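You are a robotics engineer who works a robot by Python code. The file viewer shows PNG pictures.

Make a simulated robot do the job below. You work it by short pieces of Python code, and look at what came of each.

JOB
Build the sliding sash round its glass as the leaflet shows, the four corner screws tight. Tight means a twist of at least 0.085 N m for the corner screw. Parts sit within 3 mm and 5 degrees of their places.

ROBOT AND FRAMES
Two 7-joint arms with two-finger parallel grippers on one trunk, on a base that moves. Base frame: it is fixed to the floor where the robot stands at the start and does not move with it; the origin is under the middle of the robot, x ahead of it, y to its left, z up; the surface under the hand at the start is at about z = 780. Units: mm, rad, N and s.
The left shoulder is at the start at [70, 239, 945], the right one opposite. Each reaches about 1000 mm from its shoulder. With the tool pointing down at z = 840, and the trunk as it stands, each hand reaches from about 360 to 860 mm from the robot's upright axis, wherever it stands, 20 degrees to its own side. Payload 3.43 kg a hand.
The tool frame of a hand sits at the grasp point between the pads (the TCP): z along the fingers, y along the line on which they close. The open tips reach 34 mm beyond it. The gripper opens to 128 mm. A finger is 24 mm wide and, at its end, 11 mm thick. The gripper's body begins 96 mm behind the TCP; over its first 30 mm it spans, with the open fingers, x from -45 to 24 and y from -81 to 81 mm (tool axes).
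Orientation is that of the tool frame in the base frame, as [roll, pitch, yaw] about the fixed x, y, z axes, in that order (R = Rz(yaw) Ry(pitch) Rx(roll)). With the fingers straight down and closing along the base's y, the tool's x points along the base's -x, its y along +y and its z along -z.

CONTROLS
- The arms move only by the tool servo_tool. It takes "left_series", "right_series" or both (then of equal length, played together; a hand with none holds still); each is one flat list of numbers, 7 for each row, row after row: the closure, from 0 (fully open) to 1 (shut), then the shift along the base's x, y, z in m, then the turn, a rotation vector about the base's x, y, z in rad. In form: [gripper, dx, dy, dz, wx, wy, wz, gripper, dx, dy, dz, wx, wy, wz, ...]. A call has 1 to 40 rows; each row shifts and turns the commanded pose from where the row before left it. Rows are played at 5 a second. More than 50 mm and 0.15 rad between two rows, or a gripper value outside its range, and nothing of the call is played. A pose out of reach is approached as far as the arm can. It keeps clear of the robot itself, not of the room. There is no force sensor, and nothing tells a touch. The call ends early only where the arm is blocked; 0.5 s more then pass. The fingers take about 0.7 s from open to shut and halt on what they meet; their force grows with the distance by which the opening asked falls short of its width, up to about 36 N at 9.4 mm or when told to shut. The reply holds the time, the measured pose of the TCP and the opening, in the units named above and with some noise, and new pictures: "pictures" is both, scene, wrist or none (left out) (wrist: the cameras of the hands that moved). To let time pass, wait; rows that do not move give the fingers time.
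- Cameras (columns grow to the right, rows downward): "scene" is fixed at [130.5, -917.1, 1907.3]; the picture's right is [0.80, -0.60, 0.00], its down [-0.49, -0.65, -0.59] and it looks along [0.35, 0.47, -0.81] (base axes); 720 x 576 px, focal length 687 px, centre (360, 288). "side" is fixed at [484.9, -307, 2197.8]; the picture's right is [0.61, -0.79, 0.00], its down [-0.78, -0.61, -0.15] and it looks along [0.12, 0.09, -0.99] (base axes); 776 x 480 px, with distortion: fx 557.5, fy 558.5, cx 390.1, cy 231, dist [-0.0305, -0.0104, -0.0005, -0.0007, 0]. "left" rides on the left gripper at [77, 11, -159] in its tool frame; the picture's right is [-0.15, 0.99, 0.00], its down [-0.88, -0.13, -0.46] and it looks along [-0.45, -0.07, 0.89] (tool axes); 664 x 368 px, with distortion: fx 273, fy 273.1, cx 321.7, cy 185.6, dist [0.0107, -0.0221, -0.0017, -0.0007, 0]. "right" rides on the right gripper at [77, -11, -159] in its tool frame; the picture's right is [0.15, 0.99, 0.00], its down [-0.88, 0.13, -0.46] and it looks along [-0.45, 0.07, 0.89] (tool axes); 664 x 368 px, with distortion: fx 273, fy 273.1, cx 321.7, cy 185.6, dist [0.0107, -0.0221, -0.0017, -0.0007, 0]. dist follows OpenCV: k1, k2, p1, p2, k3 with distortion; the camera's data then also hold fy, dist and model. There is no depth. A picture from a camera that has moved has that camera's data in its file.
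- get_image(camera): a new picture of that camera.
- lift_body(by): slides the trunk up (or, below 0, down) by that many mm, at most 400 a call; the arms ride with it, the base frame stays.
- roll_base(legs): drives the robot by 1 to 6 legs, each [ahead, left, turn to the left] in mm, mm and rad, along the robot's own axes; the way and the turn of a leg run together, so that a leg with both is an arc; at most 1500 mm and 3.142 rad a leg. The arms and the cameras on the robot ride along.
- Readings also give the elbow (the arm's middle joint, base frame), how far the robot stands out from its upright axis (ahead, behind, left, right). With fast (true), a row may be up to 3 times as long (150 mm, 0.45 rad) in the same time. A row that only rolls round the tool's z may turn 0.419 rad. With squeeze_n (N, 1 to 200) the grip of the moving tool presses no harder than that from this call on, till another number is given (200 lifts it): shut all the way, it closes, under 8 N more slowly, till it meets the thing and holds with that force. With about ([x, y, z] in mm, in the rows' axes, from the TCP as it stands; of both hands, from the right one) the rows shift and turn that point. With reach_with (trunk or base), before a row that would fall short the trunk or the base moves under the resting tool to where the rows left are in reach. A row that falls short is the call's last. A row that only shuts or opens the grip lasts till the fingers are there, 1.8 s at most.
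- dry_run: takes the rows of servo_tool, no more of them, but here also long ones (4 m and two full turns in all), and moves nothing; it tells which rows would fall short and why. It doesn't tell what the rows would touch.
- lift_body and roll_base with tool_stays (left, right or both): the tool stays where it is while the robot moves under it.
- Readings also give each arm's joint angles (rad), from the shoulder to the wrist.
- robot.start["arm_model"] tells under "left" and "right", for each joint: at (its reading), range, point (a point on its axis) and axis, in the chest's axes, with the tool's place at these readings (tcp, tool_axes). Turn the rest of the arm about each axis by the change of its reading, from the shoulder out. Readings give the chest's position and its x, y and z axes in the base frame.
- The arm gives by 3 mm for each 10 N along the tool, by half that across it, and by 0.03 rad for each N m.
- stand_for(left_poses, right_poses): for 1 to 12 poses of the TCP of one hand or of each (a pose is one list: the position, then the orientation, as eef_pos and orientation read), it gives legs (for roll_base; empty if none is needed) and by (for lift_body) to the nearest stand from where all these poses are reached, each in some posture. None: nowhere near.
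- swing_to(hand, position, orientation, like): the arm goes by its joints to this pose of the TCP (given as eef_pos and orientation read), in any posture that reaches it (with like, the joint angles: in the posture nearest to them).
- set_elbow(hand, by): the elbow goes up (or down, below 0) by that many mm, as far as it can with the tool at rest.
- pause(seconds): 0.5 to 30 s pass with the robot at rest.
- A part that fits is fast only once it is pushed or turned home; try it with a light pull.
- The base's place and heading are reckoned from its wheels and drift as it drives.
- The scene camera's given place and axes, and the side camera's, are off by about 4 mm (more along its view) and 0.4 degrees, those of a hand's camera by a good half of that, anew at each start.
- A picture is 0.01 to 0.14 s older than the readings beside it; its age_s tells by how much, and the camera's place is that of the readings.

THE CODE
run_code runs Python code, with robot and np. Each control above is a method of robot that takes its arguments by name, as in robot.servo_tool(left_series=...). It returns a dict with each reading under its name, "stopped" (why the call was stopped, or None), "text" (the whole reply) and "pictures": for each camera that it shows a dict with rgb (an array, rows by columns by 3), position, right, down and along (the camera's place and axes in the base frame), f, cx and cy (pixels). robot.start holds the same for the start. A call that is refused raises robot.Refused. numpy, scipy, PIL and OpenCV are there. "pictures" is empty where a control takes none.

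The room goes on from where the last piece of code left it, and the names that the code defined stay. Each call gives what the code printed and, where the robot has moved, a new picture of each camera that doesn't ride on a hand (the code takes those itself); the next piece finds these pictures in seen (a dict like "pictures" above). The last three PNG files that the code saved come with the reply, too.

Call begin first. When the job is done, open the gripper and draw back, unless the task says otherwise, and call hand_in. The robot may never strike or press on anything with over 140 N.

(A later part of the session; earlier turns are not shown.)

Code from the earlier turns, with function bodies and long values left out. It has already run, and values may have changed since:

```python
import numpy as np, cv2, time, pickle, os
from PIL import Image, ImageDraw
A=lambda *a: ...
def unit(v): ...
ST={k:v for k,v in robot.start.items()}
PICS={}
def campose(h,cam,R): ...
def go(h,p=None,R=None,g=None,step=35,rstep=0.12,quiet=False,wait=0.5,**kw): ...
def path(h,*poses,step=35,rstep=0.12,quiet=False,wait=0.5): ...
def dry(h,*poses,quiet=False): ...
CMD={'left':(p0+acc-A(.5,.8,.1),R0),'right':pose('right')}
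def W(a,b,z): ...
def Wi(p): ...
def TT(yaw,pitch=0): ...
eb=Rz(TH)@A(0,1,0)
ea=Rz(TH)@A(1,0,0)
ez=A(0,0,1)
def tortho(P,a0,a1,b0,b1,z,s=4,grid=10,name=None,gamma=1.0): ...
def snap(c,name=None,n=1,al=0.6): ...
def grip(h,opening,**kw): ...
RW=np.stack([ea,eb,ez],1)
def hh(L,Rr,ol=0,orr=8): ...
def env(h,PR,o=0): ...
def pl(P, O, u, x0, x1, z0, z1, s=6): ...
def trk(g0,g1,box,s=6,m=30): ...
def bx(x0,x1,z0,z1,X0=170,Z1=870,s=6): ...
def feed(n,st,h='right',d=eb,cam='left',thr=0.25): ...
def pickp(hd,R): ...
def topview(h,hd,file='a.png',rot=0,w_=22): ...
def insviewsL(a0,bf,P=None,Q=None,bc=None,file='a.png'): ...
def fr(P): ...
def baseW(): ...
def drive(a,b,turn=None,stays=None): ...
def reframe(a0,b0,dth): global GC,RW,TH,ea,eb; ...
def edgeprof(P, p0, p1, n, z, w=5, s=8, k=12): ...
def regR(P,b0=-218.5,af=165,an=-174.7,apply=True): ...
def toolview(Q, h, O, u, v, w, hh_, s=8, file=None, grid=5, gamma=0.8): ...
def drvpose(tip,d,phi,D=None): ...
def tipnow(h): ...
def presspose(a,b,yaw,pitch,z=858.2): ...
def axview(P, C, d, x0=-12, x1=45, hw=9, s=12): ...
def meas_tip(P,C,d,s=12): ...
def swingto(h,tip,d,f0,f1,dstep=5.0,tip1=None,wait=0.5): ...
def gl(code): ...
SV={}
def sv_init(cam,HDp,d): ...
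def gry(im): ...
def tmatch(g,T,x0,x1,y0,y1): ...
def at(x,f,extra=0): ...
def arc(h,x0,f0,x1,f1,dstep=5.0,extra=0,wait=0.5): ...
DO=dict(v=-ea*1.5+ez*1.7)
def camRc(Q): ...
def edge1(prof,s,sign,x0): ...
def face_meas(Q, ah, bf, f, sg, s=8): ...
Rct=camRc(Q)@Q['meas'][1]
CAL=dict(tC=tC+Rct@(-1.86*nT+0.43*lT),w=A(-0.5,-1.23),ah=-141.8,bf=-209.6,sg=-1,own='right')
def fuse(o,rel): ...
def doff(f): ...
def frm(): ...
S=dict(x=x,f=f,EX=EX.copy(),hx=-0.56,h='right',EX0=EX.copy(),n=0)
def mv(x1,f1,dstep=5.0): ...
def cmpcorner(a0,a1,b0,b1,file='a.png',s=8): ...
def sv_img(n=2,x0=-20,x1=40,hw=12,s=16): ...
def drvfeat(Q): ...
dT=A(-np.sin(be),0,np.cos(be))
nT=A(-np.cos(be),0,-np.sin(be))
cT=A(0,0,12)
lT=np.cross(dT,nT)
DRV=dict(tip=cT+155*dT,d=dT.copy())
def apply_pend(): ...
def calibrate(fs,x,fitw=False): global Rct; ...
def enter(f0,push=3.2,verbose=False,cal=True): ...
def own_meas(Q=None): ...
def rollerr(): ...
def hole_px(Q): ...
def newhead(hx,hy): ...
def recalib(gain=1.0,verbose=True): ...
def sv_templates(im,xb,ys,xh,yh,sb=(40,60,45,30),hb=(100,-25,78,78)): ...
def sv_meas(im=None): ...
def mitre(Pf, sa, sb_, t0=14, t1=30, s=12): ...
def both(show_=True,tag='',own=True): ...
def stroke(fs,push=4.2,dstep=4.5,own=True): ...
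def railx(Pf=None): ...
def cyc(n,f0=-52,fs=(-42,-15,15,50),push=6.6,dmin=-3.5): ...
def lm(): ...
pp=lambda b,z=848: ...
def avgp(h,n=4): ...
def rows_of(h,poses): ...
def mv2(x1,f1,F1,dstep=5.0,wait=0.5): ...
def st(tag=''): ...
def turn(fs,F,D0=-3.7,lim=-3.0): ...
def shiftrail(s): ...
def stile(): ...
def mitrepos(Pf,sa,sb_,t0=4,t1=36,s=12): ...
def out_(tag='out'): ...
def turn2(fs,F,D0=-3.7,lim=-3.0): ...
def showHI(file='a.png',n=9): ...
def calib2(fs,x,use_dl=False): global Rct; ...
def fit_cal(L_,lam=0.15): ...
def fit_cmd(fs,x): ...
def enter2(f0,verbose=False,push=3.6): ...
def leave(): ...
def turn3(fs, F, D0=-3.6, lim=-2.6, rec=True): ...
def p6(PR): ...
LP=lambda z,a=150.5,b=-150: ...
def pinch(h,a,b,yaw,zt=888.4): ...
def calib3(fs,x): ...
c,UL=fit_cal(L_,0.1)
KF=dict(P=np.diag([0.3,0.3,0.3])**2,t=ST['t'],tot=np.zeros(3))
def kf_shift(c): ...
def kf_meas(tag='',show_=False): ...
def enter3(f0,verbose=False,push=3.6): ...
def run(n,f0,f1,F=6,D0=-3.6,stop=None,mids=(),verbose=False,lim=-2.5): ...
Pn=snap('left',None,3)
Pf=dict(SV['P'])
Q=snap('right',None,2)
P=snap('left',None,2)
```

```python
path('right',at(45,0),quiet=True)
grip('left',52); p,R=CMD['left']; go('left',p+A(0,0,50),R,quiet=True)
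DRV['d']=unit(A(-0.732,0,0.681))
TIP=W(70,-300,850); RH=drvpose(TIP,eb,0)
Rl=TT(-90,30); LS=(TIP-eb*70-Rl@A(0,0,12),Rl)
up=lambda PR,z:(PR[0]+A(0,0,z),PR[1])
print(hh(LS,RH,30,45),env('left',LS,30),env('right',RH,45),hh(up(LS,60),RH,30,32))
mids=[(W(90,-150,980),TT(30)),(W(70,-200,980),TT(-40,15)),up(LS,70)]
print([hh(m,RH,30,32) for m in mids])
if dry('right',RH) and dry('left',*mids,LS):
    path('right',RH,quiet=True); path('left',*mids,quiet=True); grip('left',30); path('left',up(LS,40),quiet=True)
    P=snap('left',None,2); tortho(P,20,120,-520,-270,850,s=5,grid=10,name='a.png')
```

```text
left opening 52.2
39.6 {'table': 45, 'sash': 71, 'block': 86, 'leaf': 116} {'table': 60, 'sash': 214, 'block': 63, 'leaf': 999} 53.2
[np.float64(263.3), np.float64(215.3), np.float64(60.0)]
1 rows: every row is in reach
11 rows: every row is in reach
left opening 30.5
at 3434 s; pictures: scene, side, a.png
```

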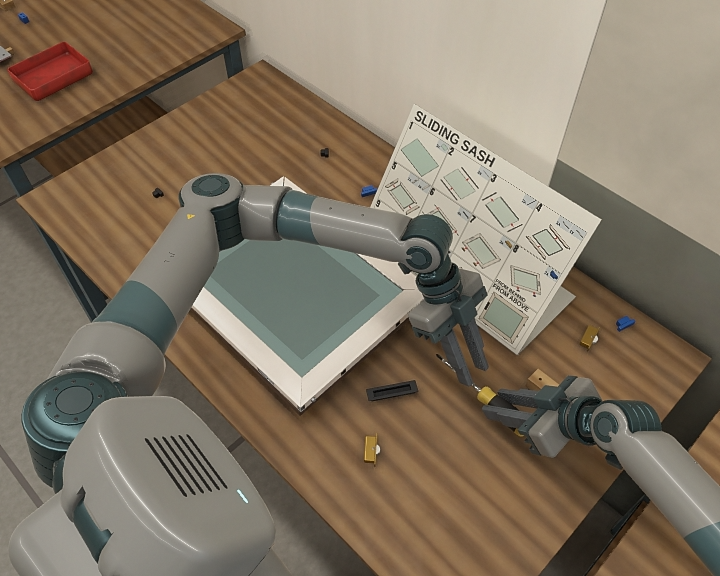

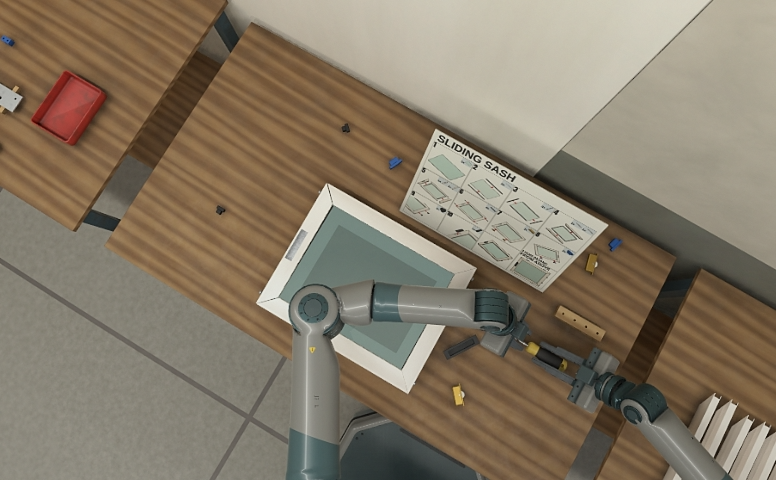

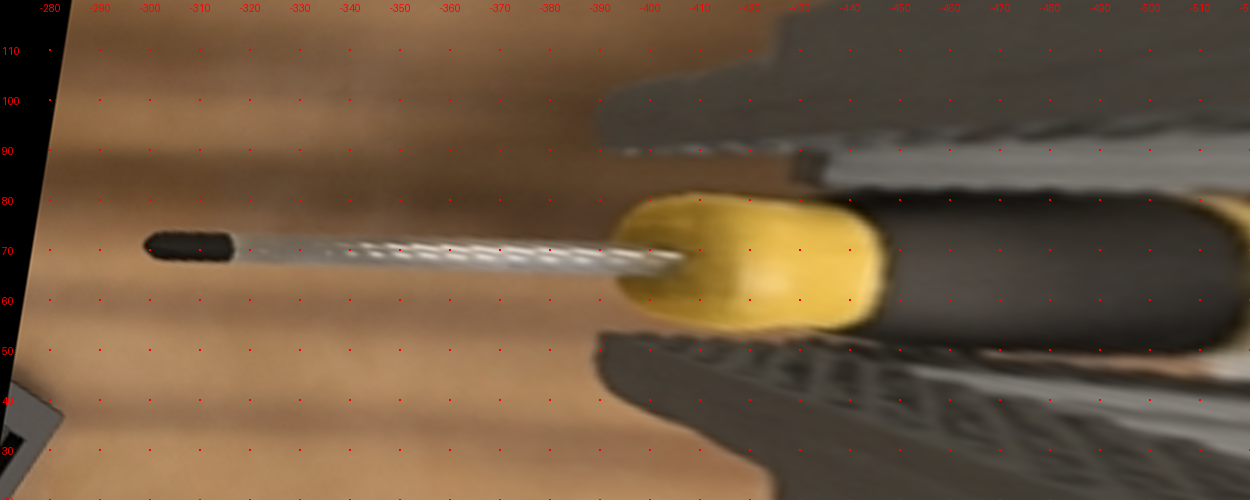

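```python
da=unit(eb+0.024*ea); TIPa=W(70.8,-299,850)
Rl=TT(-91.4,30); LS=(TIPa-da*71-Rl@A(0,0,12),Rl)
D0_=dict(tip=cT+155*dT,d=dT.copy()); RH2=drvpose(TIPa,da,0,D0_); print(Wi(RH2[0]),Wi(CMD['right'][0]),hh(LS,RH2,8,46))
path('left',LS,quiet=True,step=10); grip('left',12); grip('left',0)
print(ST['left_opening'])
if 3<ST['left_opening']<7.5:
    grip('right',46); path('right',RH2,quiet=True,step=8)
    Q=snap('right',None,1); Image.fromarray(Q['rgb'][60:260,180:460]).resize((1120,800),Image.BICUBIC).save('b.png')
    grip('right',36); grip('right',0); Q=snap('right',None,1); Image.fromarray(Q['rgb'][60:260,180:460]).resize((1120,800),Image.BICUBIC).save('c.png')
    P=snap('left',None,2); Image.fromarray(P['rgb']).resize((1328,736),Image.BICUBIC).save('a.png')
```

```text
[  66.885 -462.137  858.776] [  68.016 -457.986  872.822] 40.0
left opening 12.2
left opening 5.0
5.0
right opening 46.0
right opening 36.3
right opening 31.5
at 3446 s; pictures: scene, side, b.png, c.png, a.png
```

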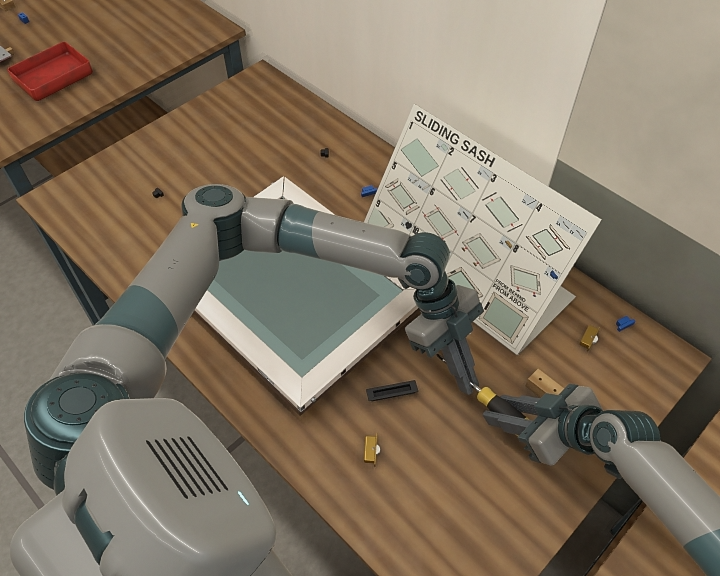

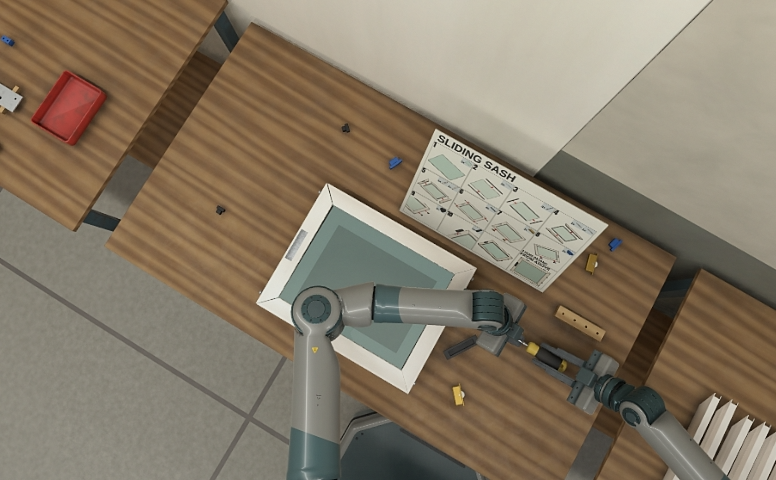

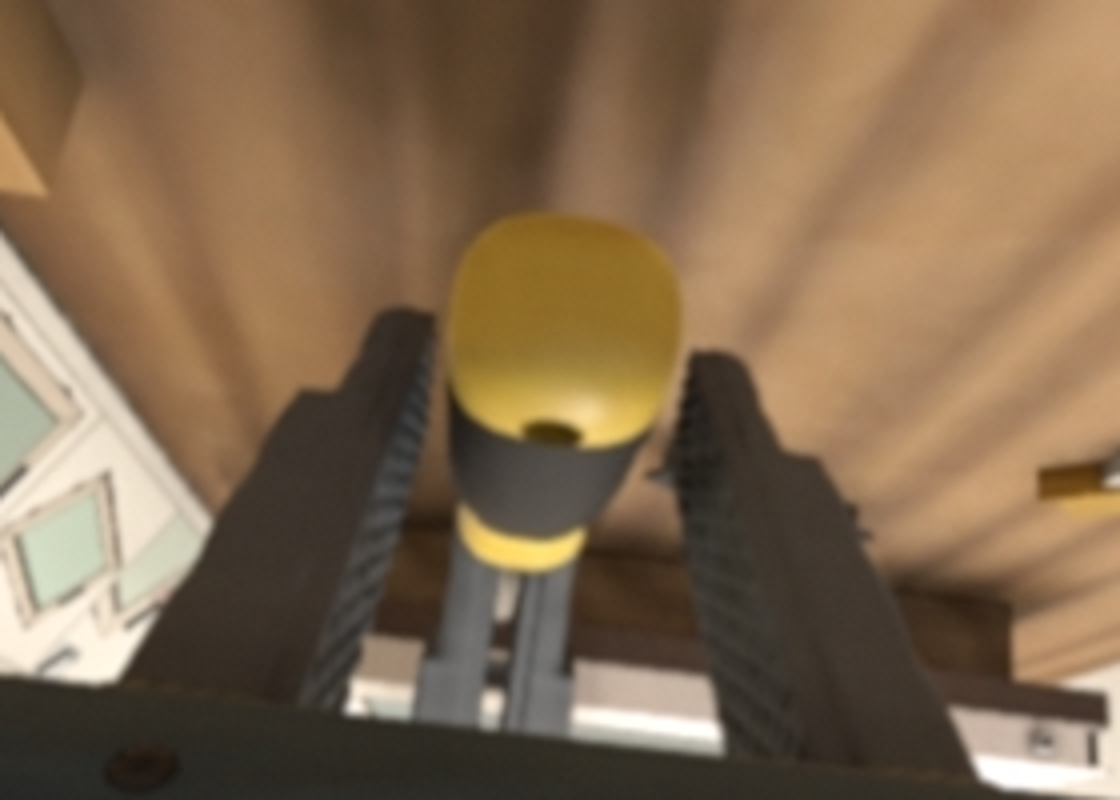

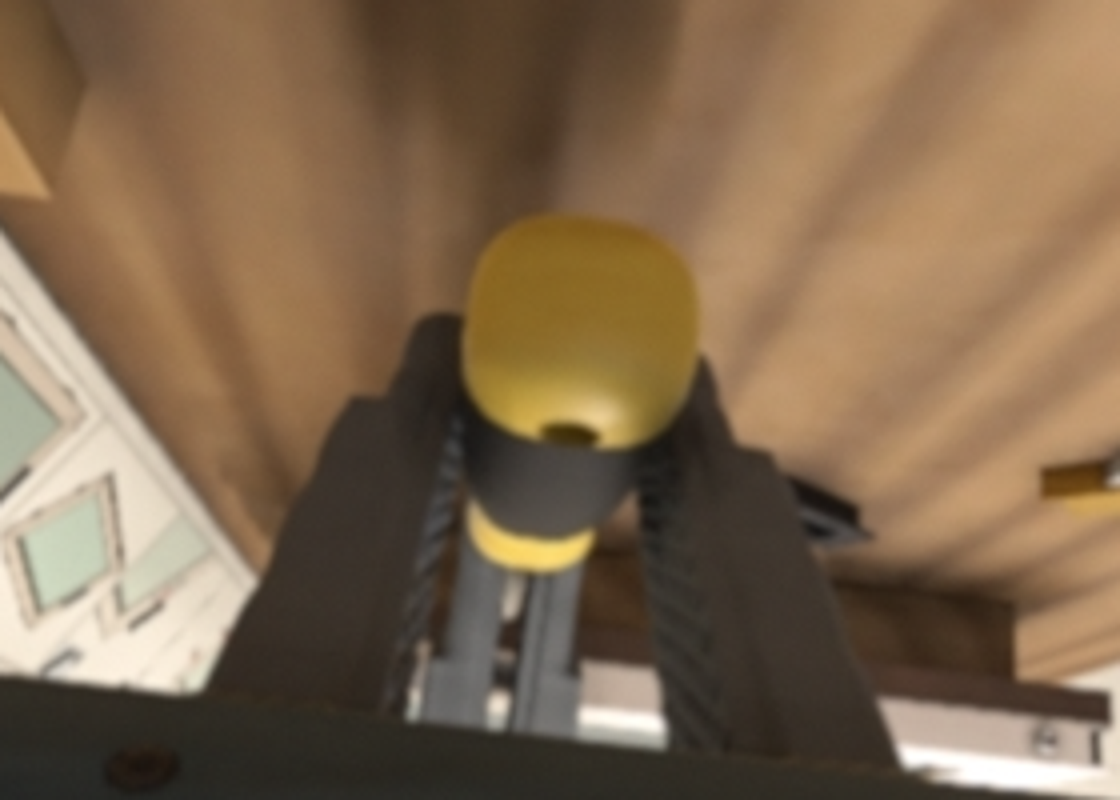

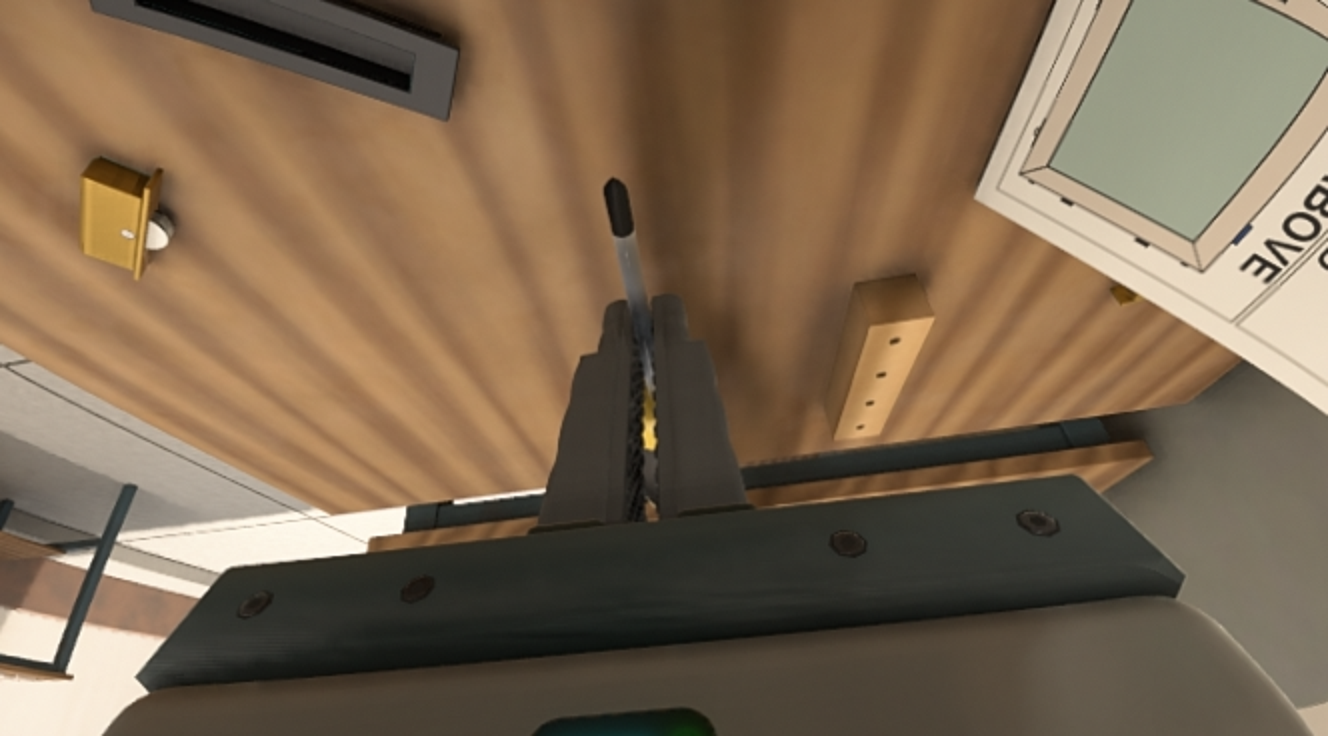

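```python
grip('left',30); path('left',up(LS,70),quiet=True); grip('left',0)
DRV.update(tip=D0_['tip'].copy(),d=D0_['d'].copy())
def sideview(h,tip,d,phi,lc,via=()):
    o='left' if h=='right' else 'right'; rp_=drvpose(tip,d,phi); print('clear',hh(*((lc,rp_) if h=='right' else (rp_,lc)),*((0,32) if h=='right' else (32,0))),env(h,rp_,32),env(o,lc))
    path(o,*via,lc,quiet=True); path(h,rp_,quiet=True); Q=snap(o,None,3); return Q
lc=campose('left',W(-110,-370,1035),TT(0,30))
path('right',drvpose(W(45,-275,850),eb,0),quiet=True)
Q=sideview('right',W(45,-275,850),eb,45,lc,via=[(W(0,-250,1000),TT(-45,25))])
toolview(Q,'right',cT+dT*50,dT,nT,130,40,s=5,file='a.png',grid=10)
```

```text
left opening 30.1
left opening 0.0
clear 37.9 {'table': 34, 'sash': 194, 'block': 17, 'leaf': 999} {'table': 120, 'sash': 159, 'block': 142, 'leaf': 189}
at 3458 s; pictures: scene, side, a.png
```

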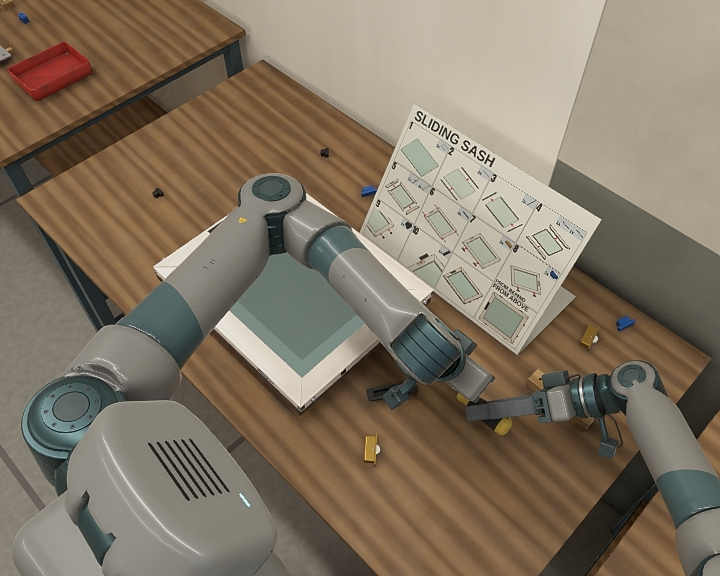

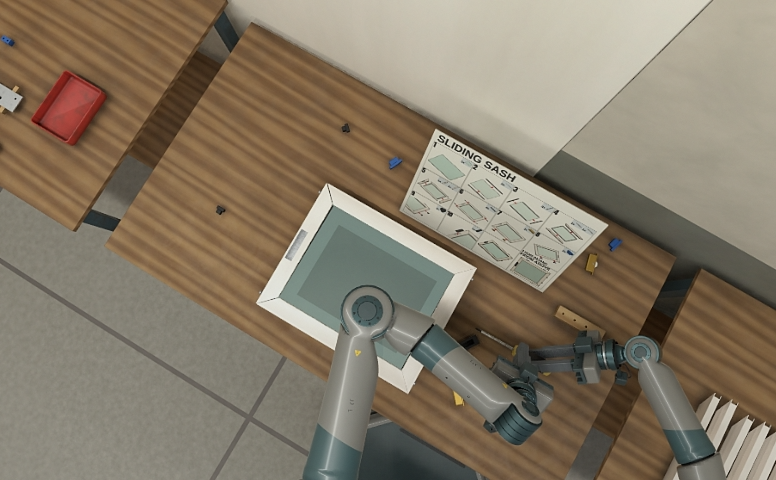

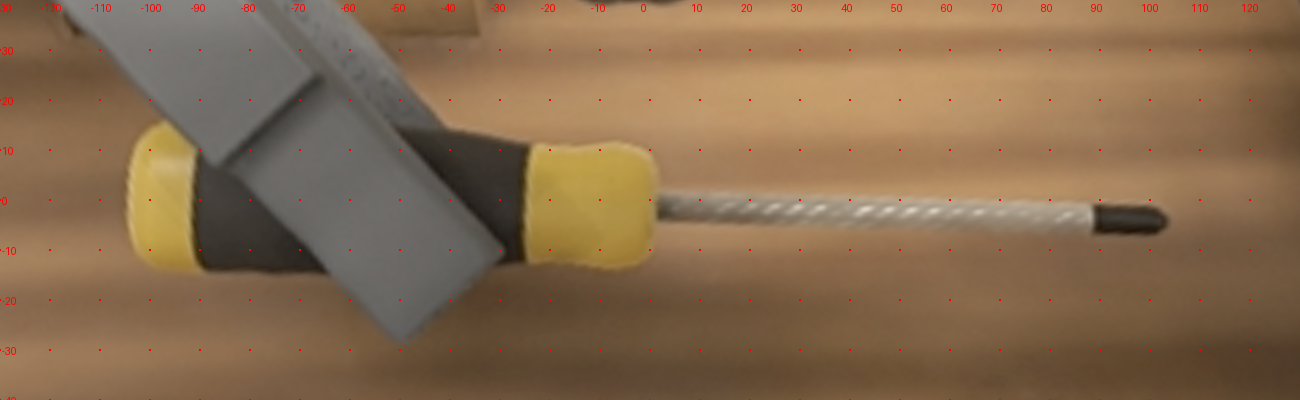

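```python
DRV.update(tip=cT+153.7*dT-4.2*nT,d=unit(dT-0.029*nT))
path('right',drvpose(W(45,-275,860),eb,0),quiet=True)
c3=campose('left',W(100,20,1200),TT(0,-12))
path('left',(W(0,-200,1020),TT(0,15)),c3,quiet=True); P=snap('left',None,3); PICS['ov8']=P
tortho(P,20,200,-240,240,858.2,s=3,grid=20,name='a.png',gamma=1.3)
```

```text
at 3465 s; pictures: scene, side, a.png
```

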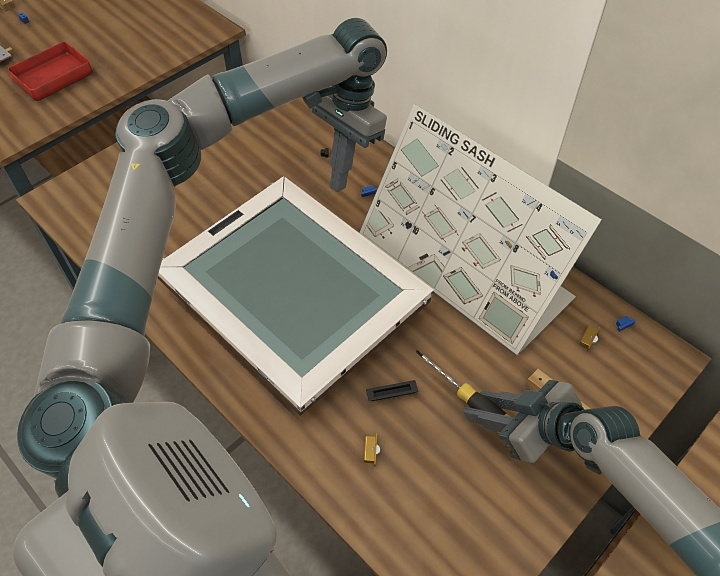

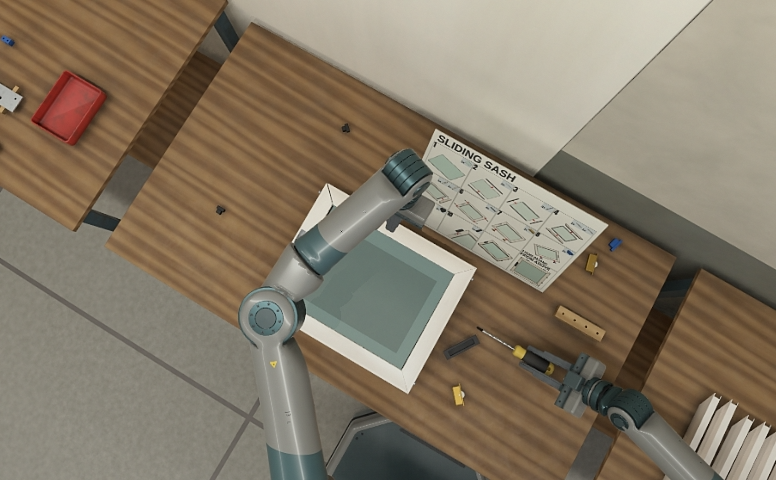

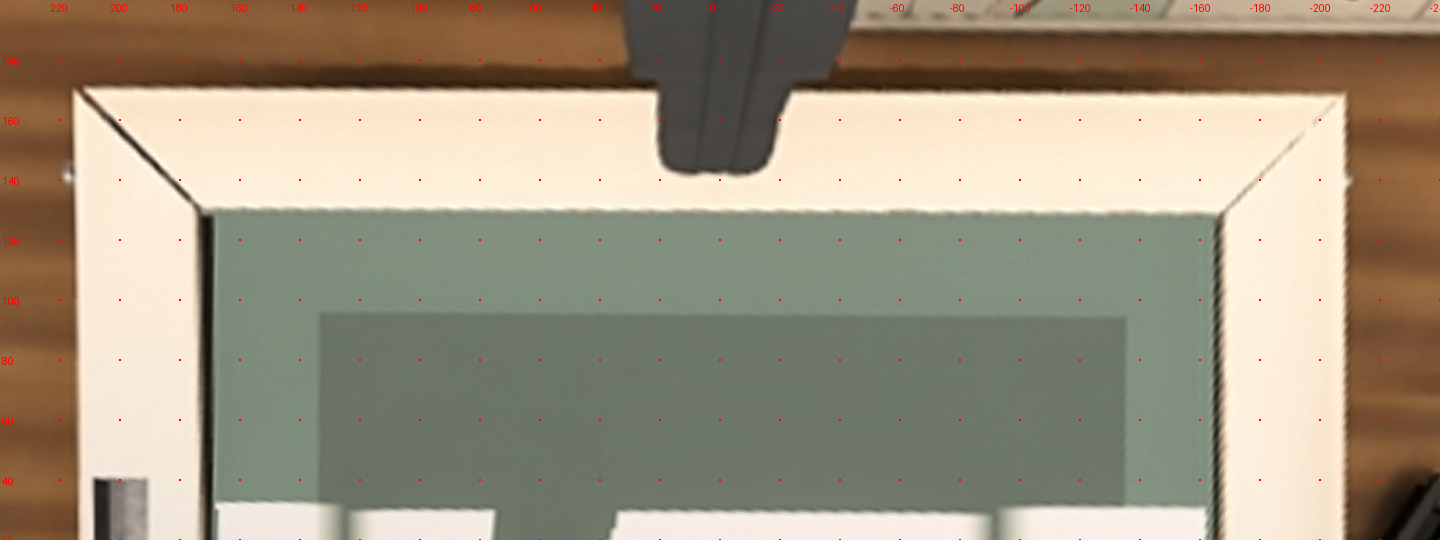

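```python
path('left',(W(120,-100,990),TT(40)),(W(150.5,-148,940),TT(90)),quiet=True); grip('left',52); path('left',(W(150.5,-148,900),TT(90)),quiet=True,step=20)
pinch('left',150.7,-148,90)
def newtip():
    global Rct
    Q=snap(CAL['own'],None,1); Rct=camRc(Q)@Q['meas'][1]; CAL['tC']=camRc(Q)@(Q['meas'][0]+Q['meas'][1]@DRV['tip']-Q['position'])
sv_init('left',W(141.8,-215,849),eb.copy()); DO['v']=np.zeros(3); S['EX']=np.zeros(3); S['EX0']=np.zeros(3); S['ox']=0
path('right',at(45,0,A(0,0,10)),at(40,0),quiet=True); path('right',at(8,0),quiet=True,step=10); S['x']=8; S['f']=0; newtip(); CAL['w']=A(0,-0.63)
im=sv_img(3); Image.fromarray(im).save('a.png'); print(own_meas(),sv_meas(im))
tortho(SV['Pf'],120,180,-225,-160,858.2,s=12,grid=10,gamma=1.5,name='c.png')
```

```text
left opening 51.7
887.03 150.88899999999998 [ 151.14 -146.78  887.57]
887.694 150.581 [ 151.19 -147.69  888.9 ]
left opening 41.8
left opening 39.7
left opening 39.4
[ 151.94 -146.58  888.2 ]
[-4.407  0.274] (array([ 7.65, -0.69,  0.97]), array([0.88, 1.06, 0.97]))
at 3490 s; pictures: scene, side, a.png, c.png
```

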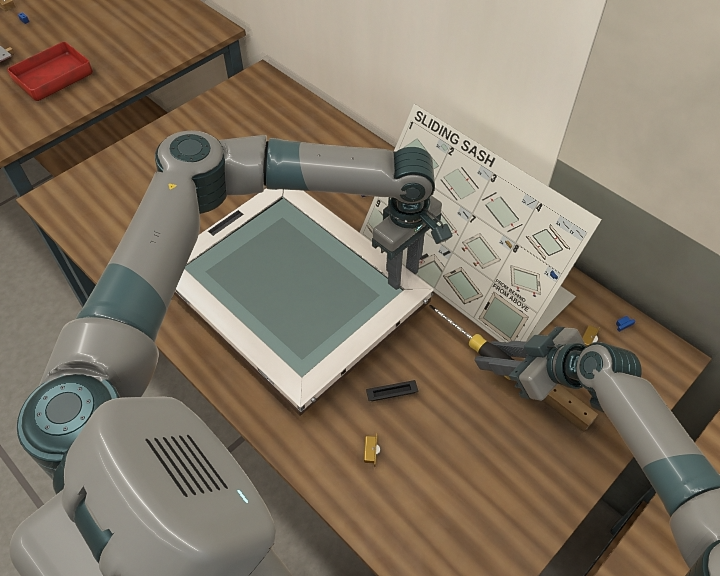

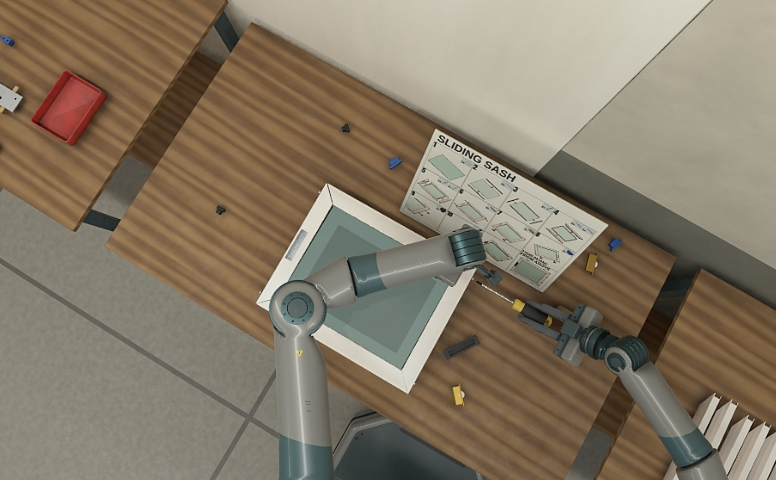

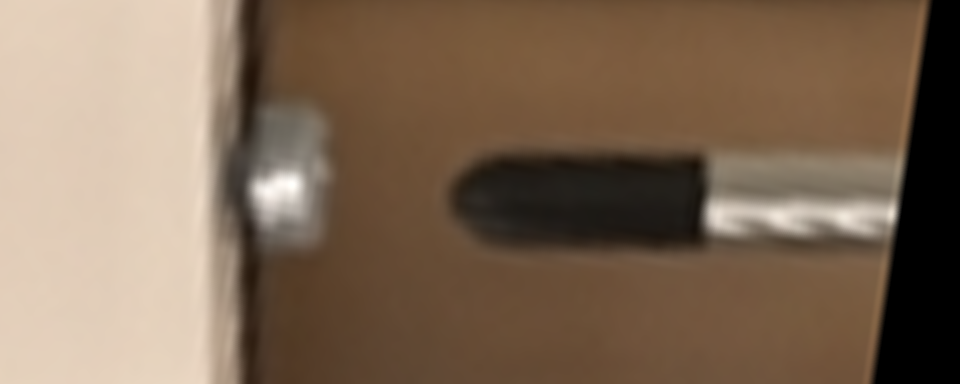

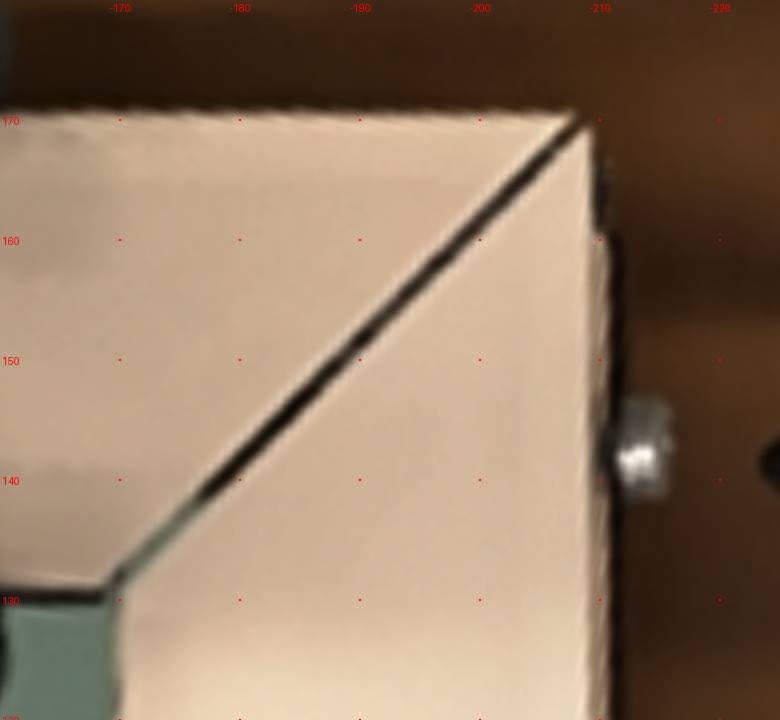

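```python
S['hx']=0.88; DO['v']=ea*1.7; CAL['hc']=322
L_=calib3((26,-20,-66),S['hx']+4.5); c,UL=fit_cal(L_,0.1)
kf_shift(c); fit_cmd((-66,-20,26),S['hx']+3.5); KF.update(P=np.diag([0.3,0.3,0.3])**2,tot=np.zeros(3)); CAL['ax']=0
print(env('right',at(-6,-66),32),env('right',at(-6,30),32))
```

```text
26 [-2.7  0.2] [ 4.1 -0.4  0. ] [143.6 841.  858.2] 31 [29. 21. 30. 20.]
-20 [-2.1 -1. ] [4.1 0.1 0. ] [142.1 840.9 857.9] 32 [32. 20. 31. 20.]
-66 [-2.1 -1.7] [ 4.8 -1.4  0. ] [143.5 841.2 858.2] 27 [32. 19. 19. 19.]
cam dn,dl,wa [0.268 2.366 0.074] [ 0.03 -0.07  0.04  0.24  0.  ]
cal -66 own [-2.6 -1.7] v -2.6 depth 3.39 push -0.1 head 0.88 mitre 1.05  q 0.98 0.97 [169.84 321.26]
cal -20 own [-3.1  0.1] v -2.8 depth 3.46 push -0.1 head 0.81 mitre 1.04  q 0.97 0.96 [169.57 321.72]
cal 26 own [-1.5  1.9] v -1.9 depth 3.46 push -0.1 head 0.81 mitre 1.22  q 0.98 0.96 [169.47 322.15]
cmd a,z,n,l [-0.468 -0.313  1.304 -2.106] [0.049 0.064] ax -0.11000000000000032
{'table': 17, 'sash': 127, 'block': 60, 'leaf': 58} {'table': 33, 'sash': 127, 'block': 30, 'leaf': 47}
at 3504 s; pictures: scene, side
```

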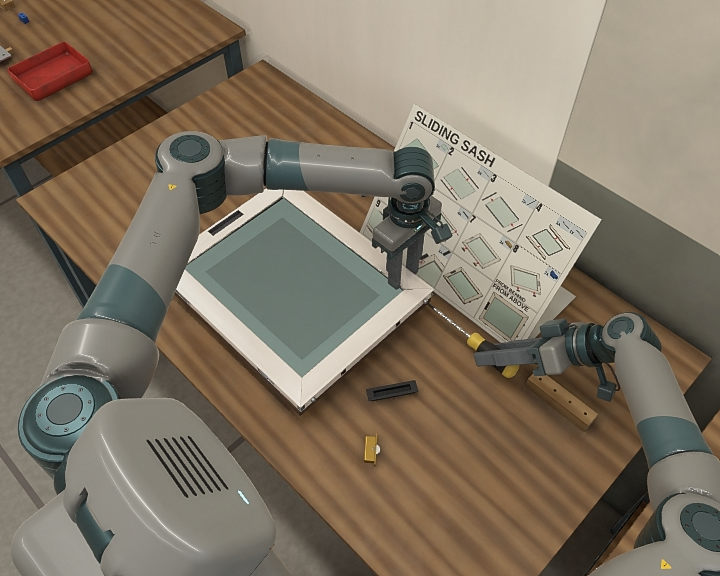

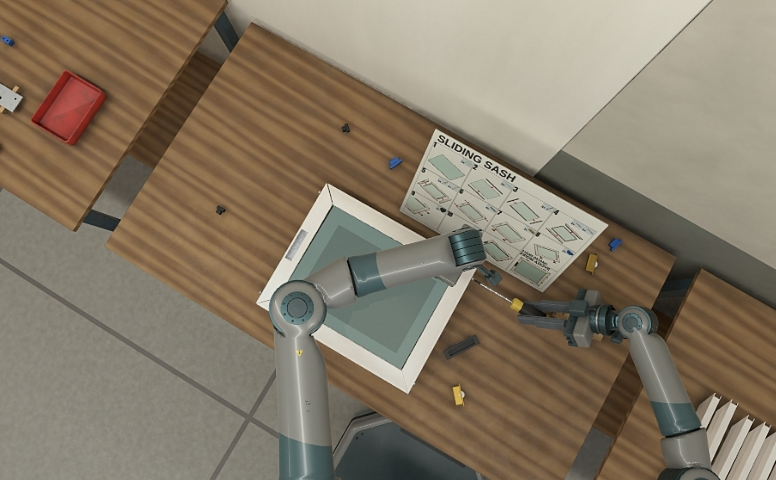

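```python
ok=run(1,-66,36,F=6,D0=-4.0,mids=(-30,),lim=-2.6)
if ok: run(5,-60,36,F=6,D0=-4.0,mids=(-30,),lim=-2.6)
Pn=snap('left',None,3); Pf=dict(SV['P']); Pf['rgb']=Pn['rgb']; tortho(Pf,120,180,-225,-160,858.2,s=12,grid=10,gamma=1.5,name='a.png')
```

```text
9 ent (0, 1, -2.9) depth [-3.0, -4.2] push 2.1 head 0.75 -> 0.69 mitre (0.79, 1.3) e [-1.8 -1.2] kf [-0.3  0.   0.2] ax -0.0 [169.01 323.01] t 3519
10 ent (0, 0, -3.6) depth [-4.1, -4.2] push 1.8 head 0.62 -> 0.28 mitre (0.82, 1.14) e [-0.4 -0.4] kf [-1.1  0.3  0.4] ax -0.1 [168.77 323.11] t 3533
11 ent (0, 1, -2.5) depth [-4.2, -4.2] push 2.0 head 0.12 -> -0.06 mitre (1.03, 0.79) e [-1.2 -2.9] kf [-1.9  0.3  0.4] ax 0.2 [168.23 323.07] t 3547
12 ent (0, 1, -3.5) depth [-4.2, -4.2] push 1.9 head -0.25 -> -0.41 mitre (1.02, 0.79) e [ 0.6 -2.6] kf [-2.3  0.3  0.4] ax 0.3 [167.8  323.25] t 3562
13 ent (0, 0, -3.4) depth [-4.2, -4.2] push 1.7 head -0.56 -> -0.84 mitre (1.03, 0.82) e [-0.6 -2.2] kf [-2.8  0.3  0.4] ax 0.6 [167.22 323.04] t 3575
14 ent (0, 1, -3.3) depth [-4.2, -4.3] push 1.8 head -1.00 -> -1.16 mitre (1.11, 0.74) e [ 1.1 -1. ] kf [-3.2  0.3  0.4] ax 0.5 [166.85 323.3 ] t 3590
at 3590 s; pictures: scene, side, a.png
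```

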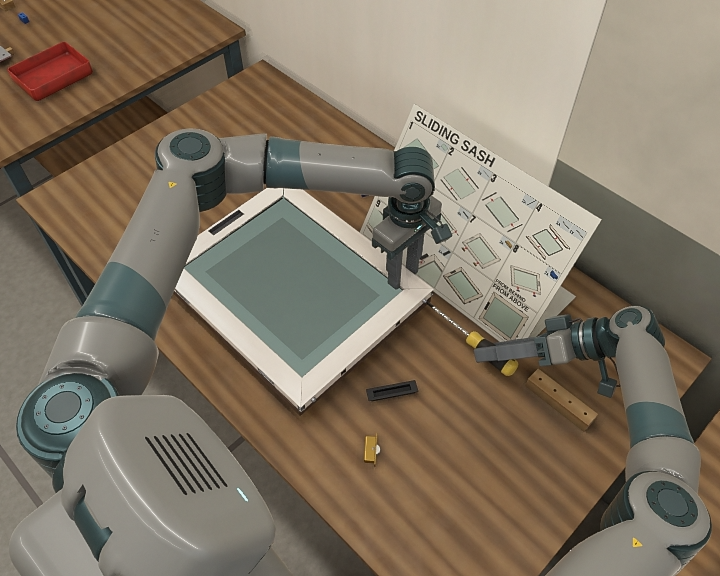

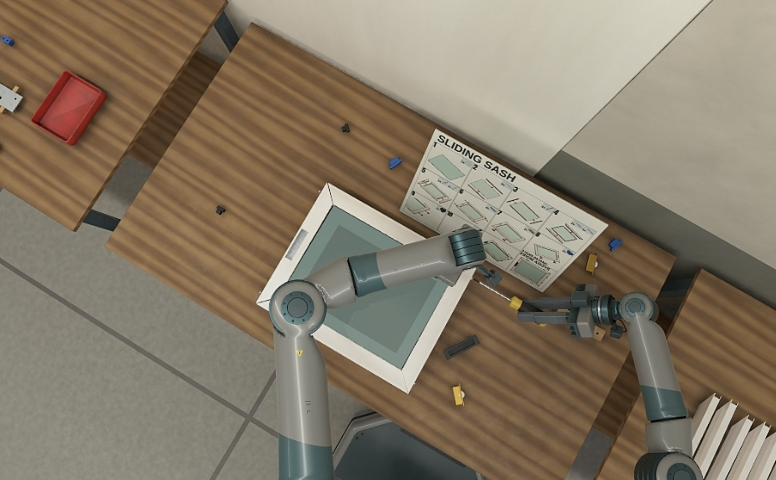

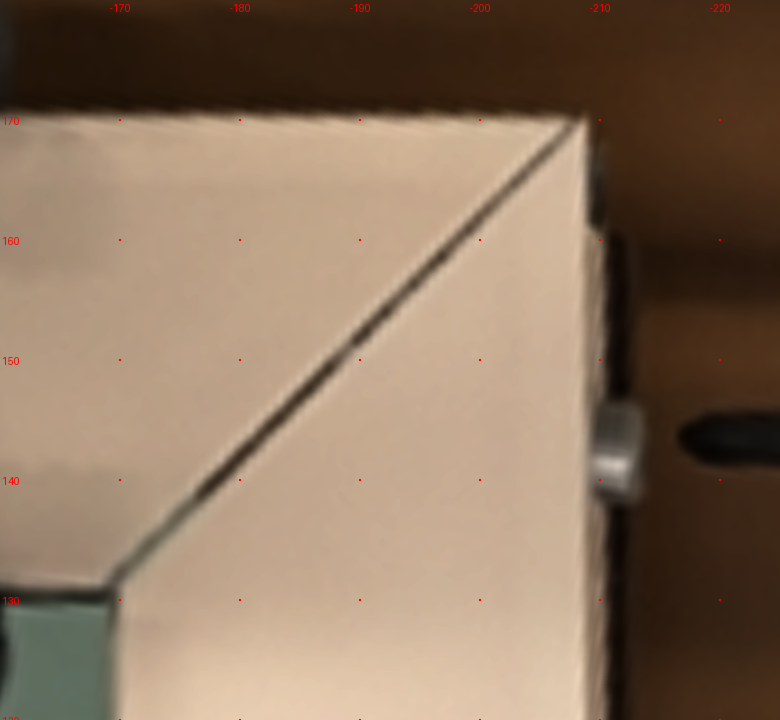

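```python
run(3,-60,36,F=9,D0=-4.0,mids=(-20,),lim=-2.6)
Pn=snap('left',None,3); Pf=dict(SV['P']); Pf['rgb']=Pn['rgb']; tortho(Pf,120,180,-225,-160,858.2,s=12,grid=10,gamma=1.5,name='a.png'); print(mitrepos(Pf,1,-1))
```

```text
Traceback (most recent call last):
  File "code352", line 1, in <module>
    run(3,-60,36,F=9,D0=-4.0,mids=(-20,),lim=-2.6)
    ~~~^^^^^^^^^^^^^^^^^^^^^^^^^^^^^^^^^^^^^^^^^^^
  File "code342", line 30, in run
    mv(S['hx']+D0-S['ox']-F/2.6,f0+np.sign(f1-f0)*8,dstep=4.5,wait=0.5) if F>7 else None
    ~~^^^^^^^^^^^^^^^^^^^^^^^^^^^^^^^^^^^^^^^^^^^^^^^^^^^^^^^^^^^^^^^^^
TypeError: mv() got an unexpected keyword argument 'wait'
at 3596 s; pictures: scene, side
```

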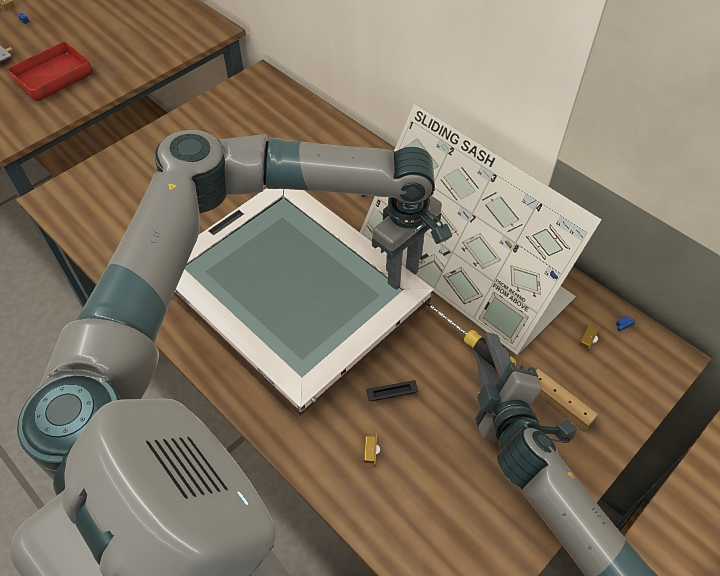

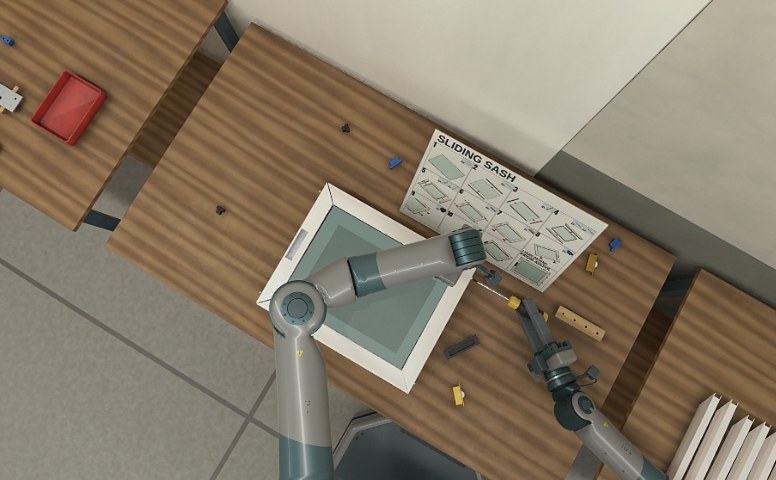

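```python
def mv(x1,f1,dstep=5.0,wait=0.5):
    arc(S['h'],S['x'],S['f'],x1,f1,extra=S['EX'],dstep=dstep,wait=wait); S['x']=x1; S['f']=f1
mv(S['hx']+2-S['ox'],S['f'])
run(3,-60,36,F=9,D0=-4.0,mids=(-20,),lim=-2.6)
Pn=snap('left',None,3); Pf=dict(SV['P']); Pf['rgb']=Pn['rgb']; tortho(Pf,120,180,-225,-160,858.2,s=12,grid=10,gamma=1.5,name='a.png'); print(mitrepos(Pf,1,-1))
```

```text
15 ent (0, 1, -3.9) depth [-4.2, -4.2] push 3.0 head -1.38 -> -1.53 mitre (1.35, 0.38) e [ 0.3 -2.1] kf [-4.1  0.4  0.4] ax 0.2 [166.34 323.33] t 3611
16 ent (0, 1, -2.9) depth [-4.2, -4.4] push 2.7 head -1.69 -> -1.97 mitre (1.5, 0.21) e [ 0.8 -1.6] kf [-4.5  0.1  0.4] ax 0.1 [165.82 323.27] t 3627
17 ent (0, 2, -4.1) depth [-4.2, -4.2] push 2.9 head -2.12 -> -2.31 mitre (1.6, 0.11) e [-0.1 -1.9] kf [-4.9 -0.1  0.4] ax -0.1 [165.48 323.49] t 3644
[(1.52, 0.27), (1.64, 0.11), (-3.3, -0.01)]
at 3644 s; pictures: scene, side, a.png
```

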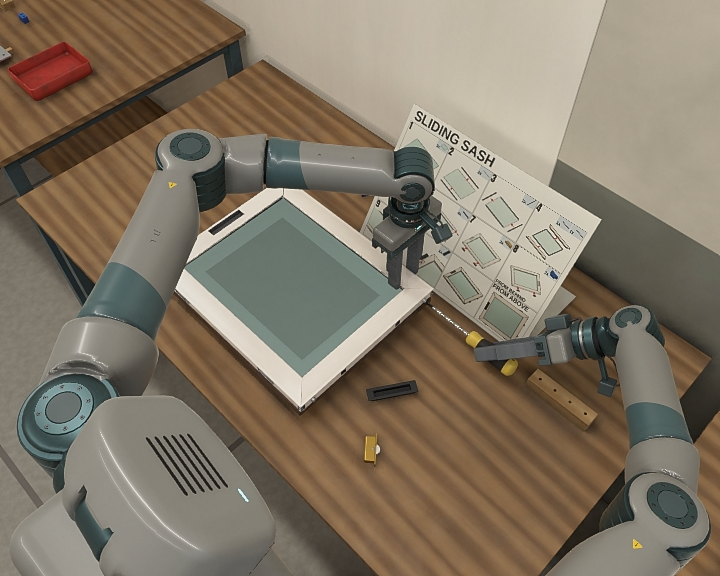

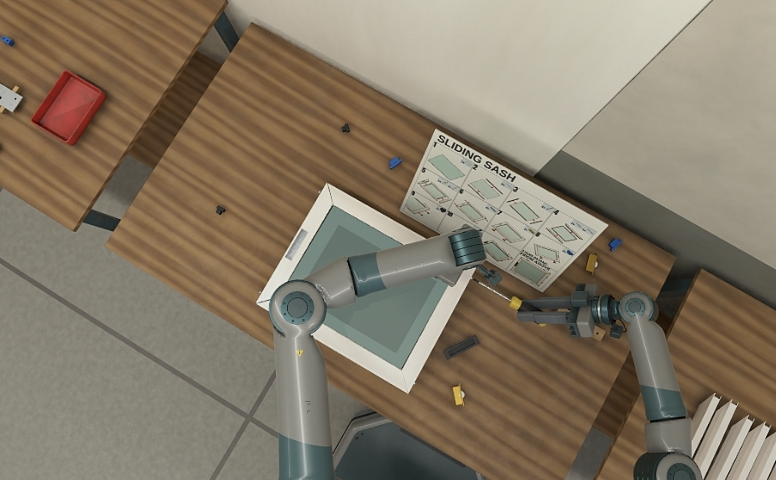

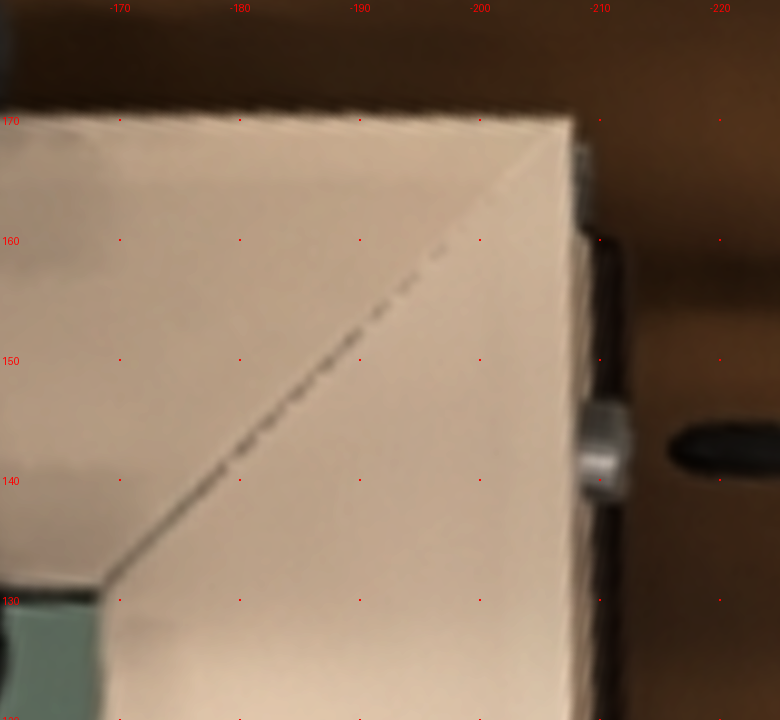

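```python
mv(12,0,dstep=6.8); path('right',at(45,0),quiet=True)
grip('left',52); p,R=CMD['left']; go('left',p+A(0,0,60),R,quiet=True)
print(DRV, (DRV['tip']-cT)@nT,(DRV['tip']-cT)@dT)
# axis estimate: handle sank ~2 mm at the grip
gp=cT-2.0*nT; DRV['d']=unit((DRV['tip']-gp)*A(1,0,1))
G=W(20,-380,880); TIP=G+eb*80; RH=drvpose(TIP,eb,0)
def shaftpose(G,yaw,pitch): R=TT(yaw,pitch); return G-R@A(0,0,12),R
L1=shaftpose(G,90,0); L2=shaftpose(G,-90,0); R2=shaftpose(G-eb*46,90,42); L3=drvpose(G-eb*80,-eb,0,D0_)
print('1',hh(L1,RH,30,46),hh(up(L1,50),RH,30,32),'2',hh(L2,R2,30,30),hh(L2,up(R2,40),8,30),'3',hh(L3,R2,46,8),env('left',L3,46),env('right',R2,30))
print(dry('right',up(CMD['right'],30),RH,R2),dry('left',up(L1,70),L1,shaftpose(G,0,0),L2,L3))
```

```text
left opening 52.4
{'tip': array([-107.415,   -0.156,  122.501]), 'd': array([-0.711,  0.   ,  0.703])} -7.558243672341201 153.92022967850752
1 35.8 50.4 2 11.1 8.4 3 74.0 {'table': 76, 'sash': 61, 'block': 164, 'leaf': 167} {'table': 75, 'sash': 191, 'block': 119, 'leaf': 999}
4 rows: every row is in reach
14 rows: every row is in reach
True True
at 3651 s; pictures: scene, side
```

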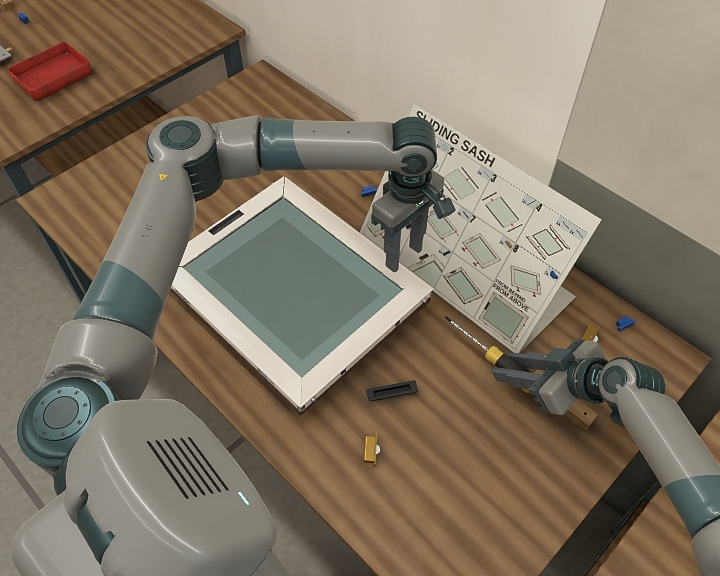

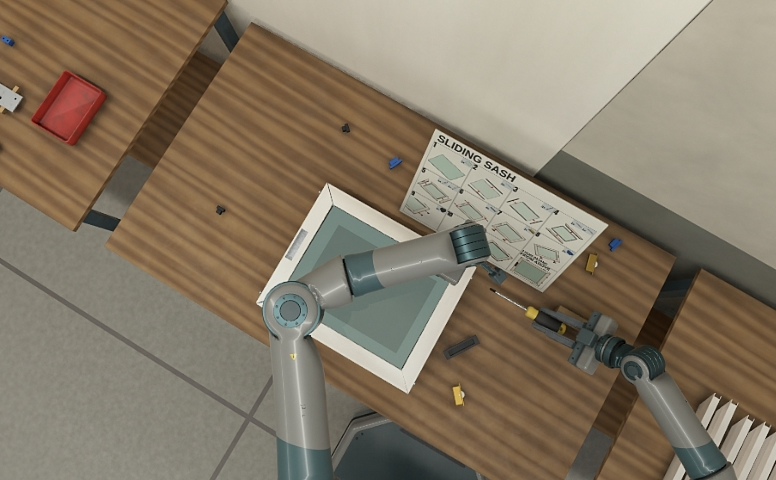

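```python
TIP=G+eb*83; RH=drvpose(TIP,eb,0)
path('right',up(CMD['right'],30),RH,quiet=True)
grip('left',30); path('left',(W(60,-280,960),TT(90)),up(L1,60),up(L1,35),quiet=True)
P=snap('left',None,2); tortho(P,-30,70,-500,-270,880,s=5,grid=10,name='a.png'); print(Wi(P['position']))
```

```text
left opening 30.4
[   9.177 -458.669 1089.381]
at 3657 s; pictures: scene, side, a.png
```

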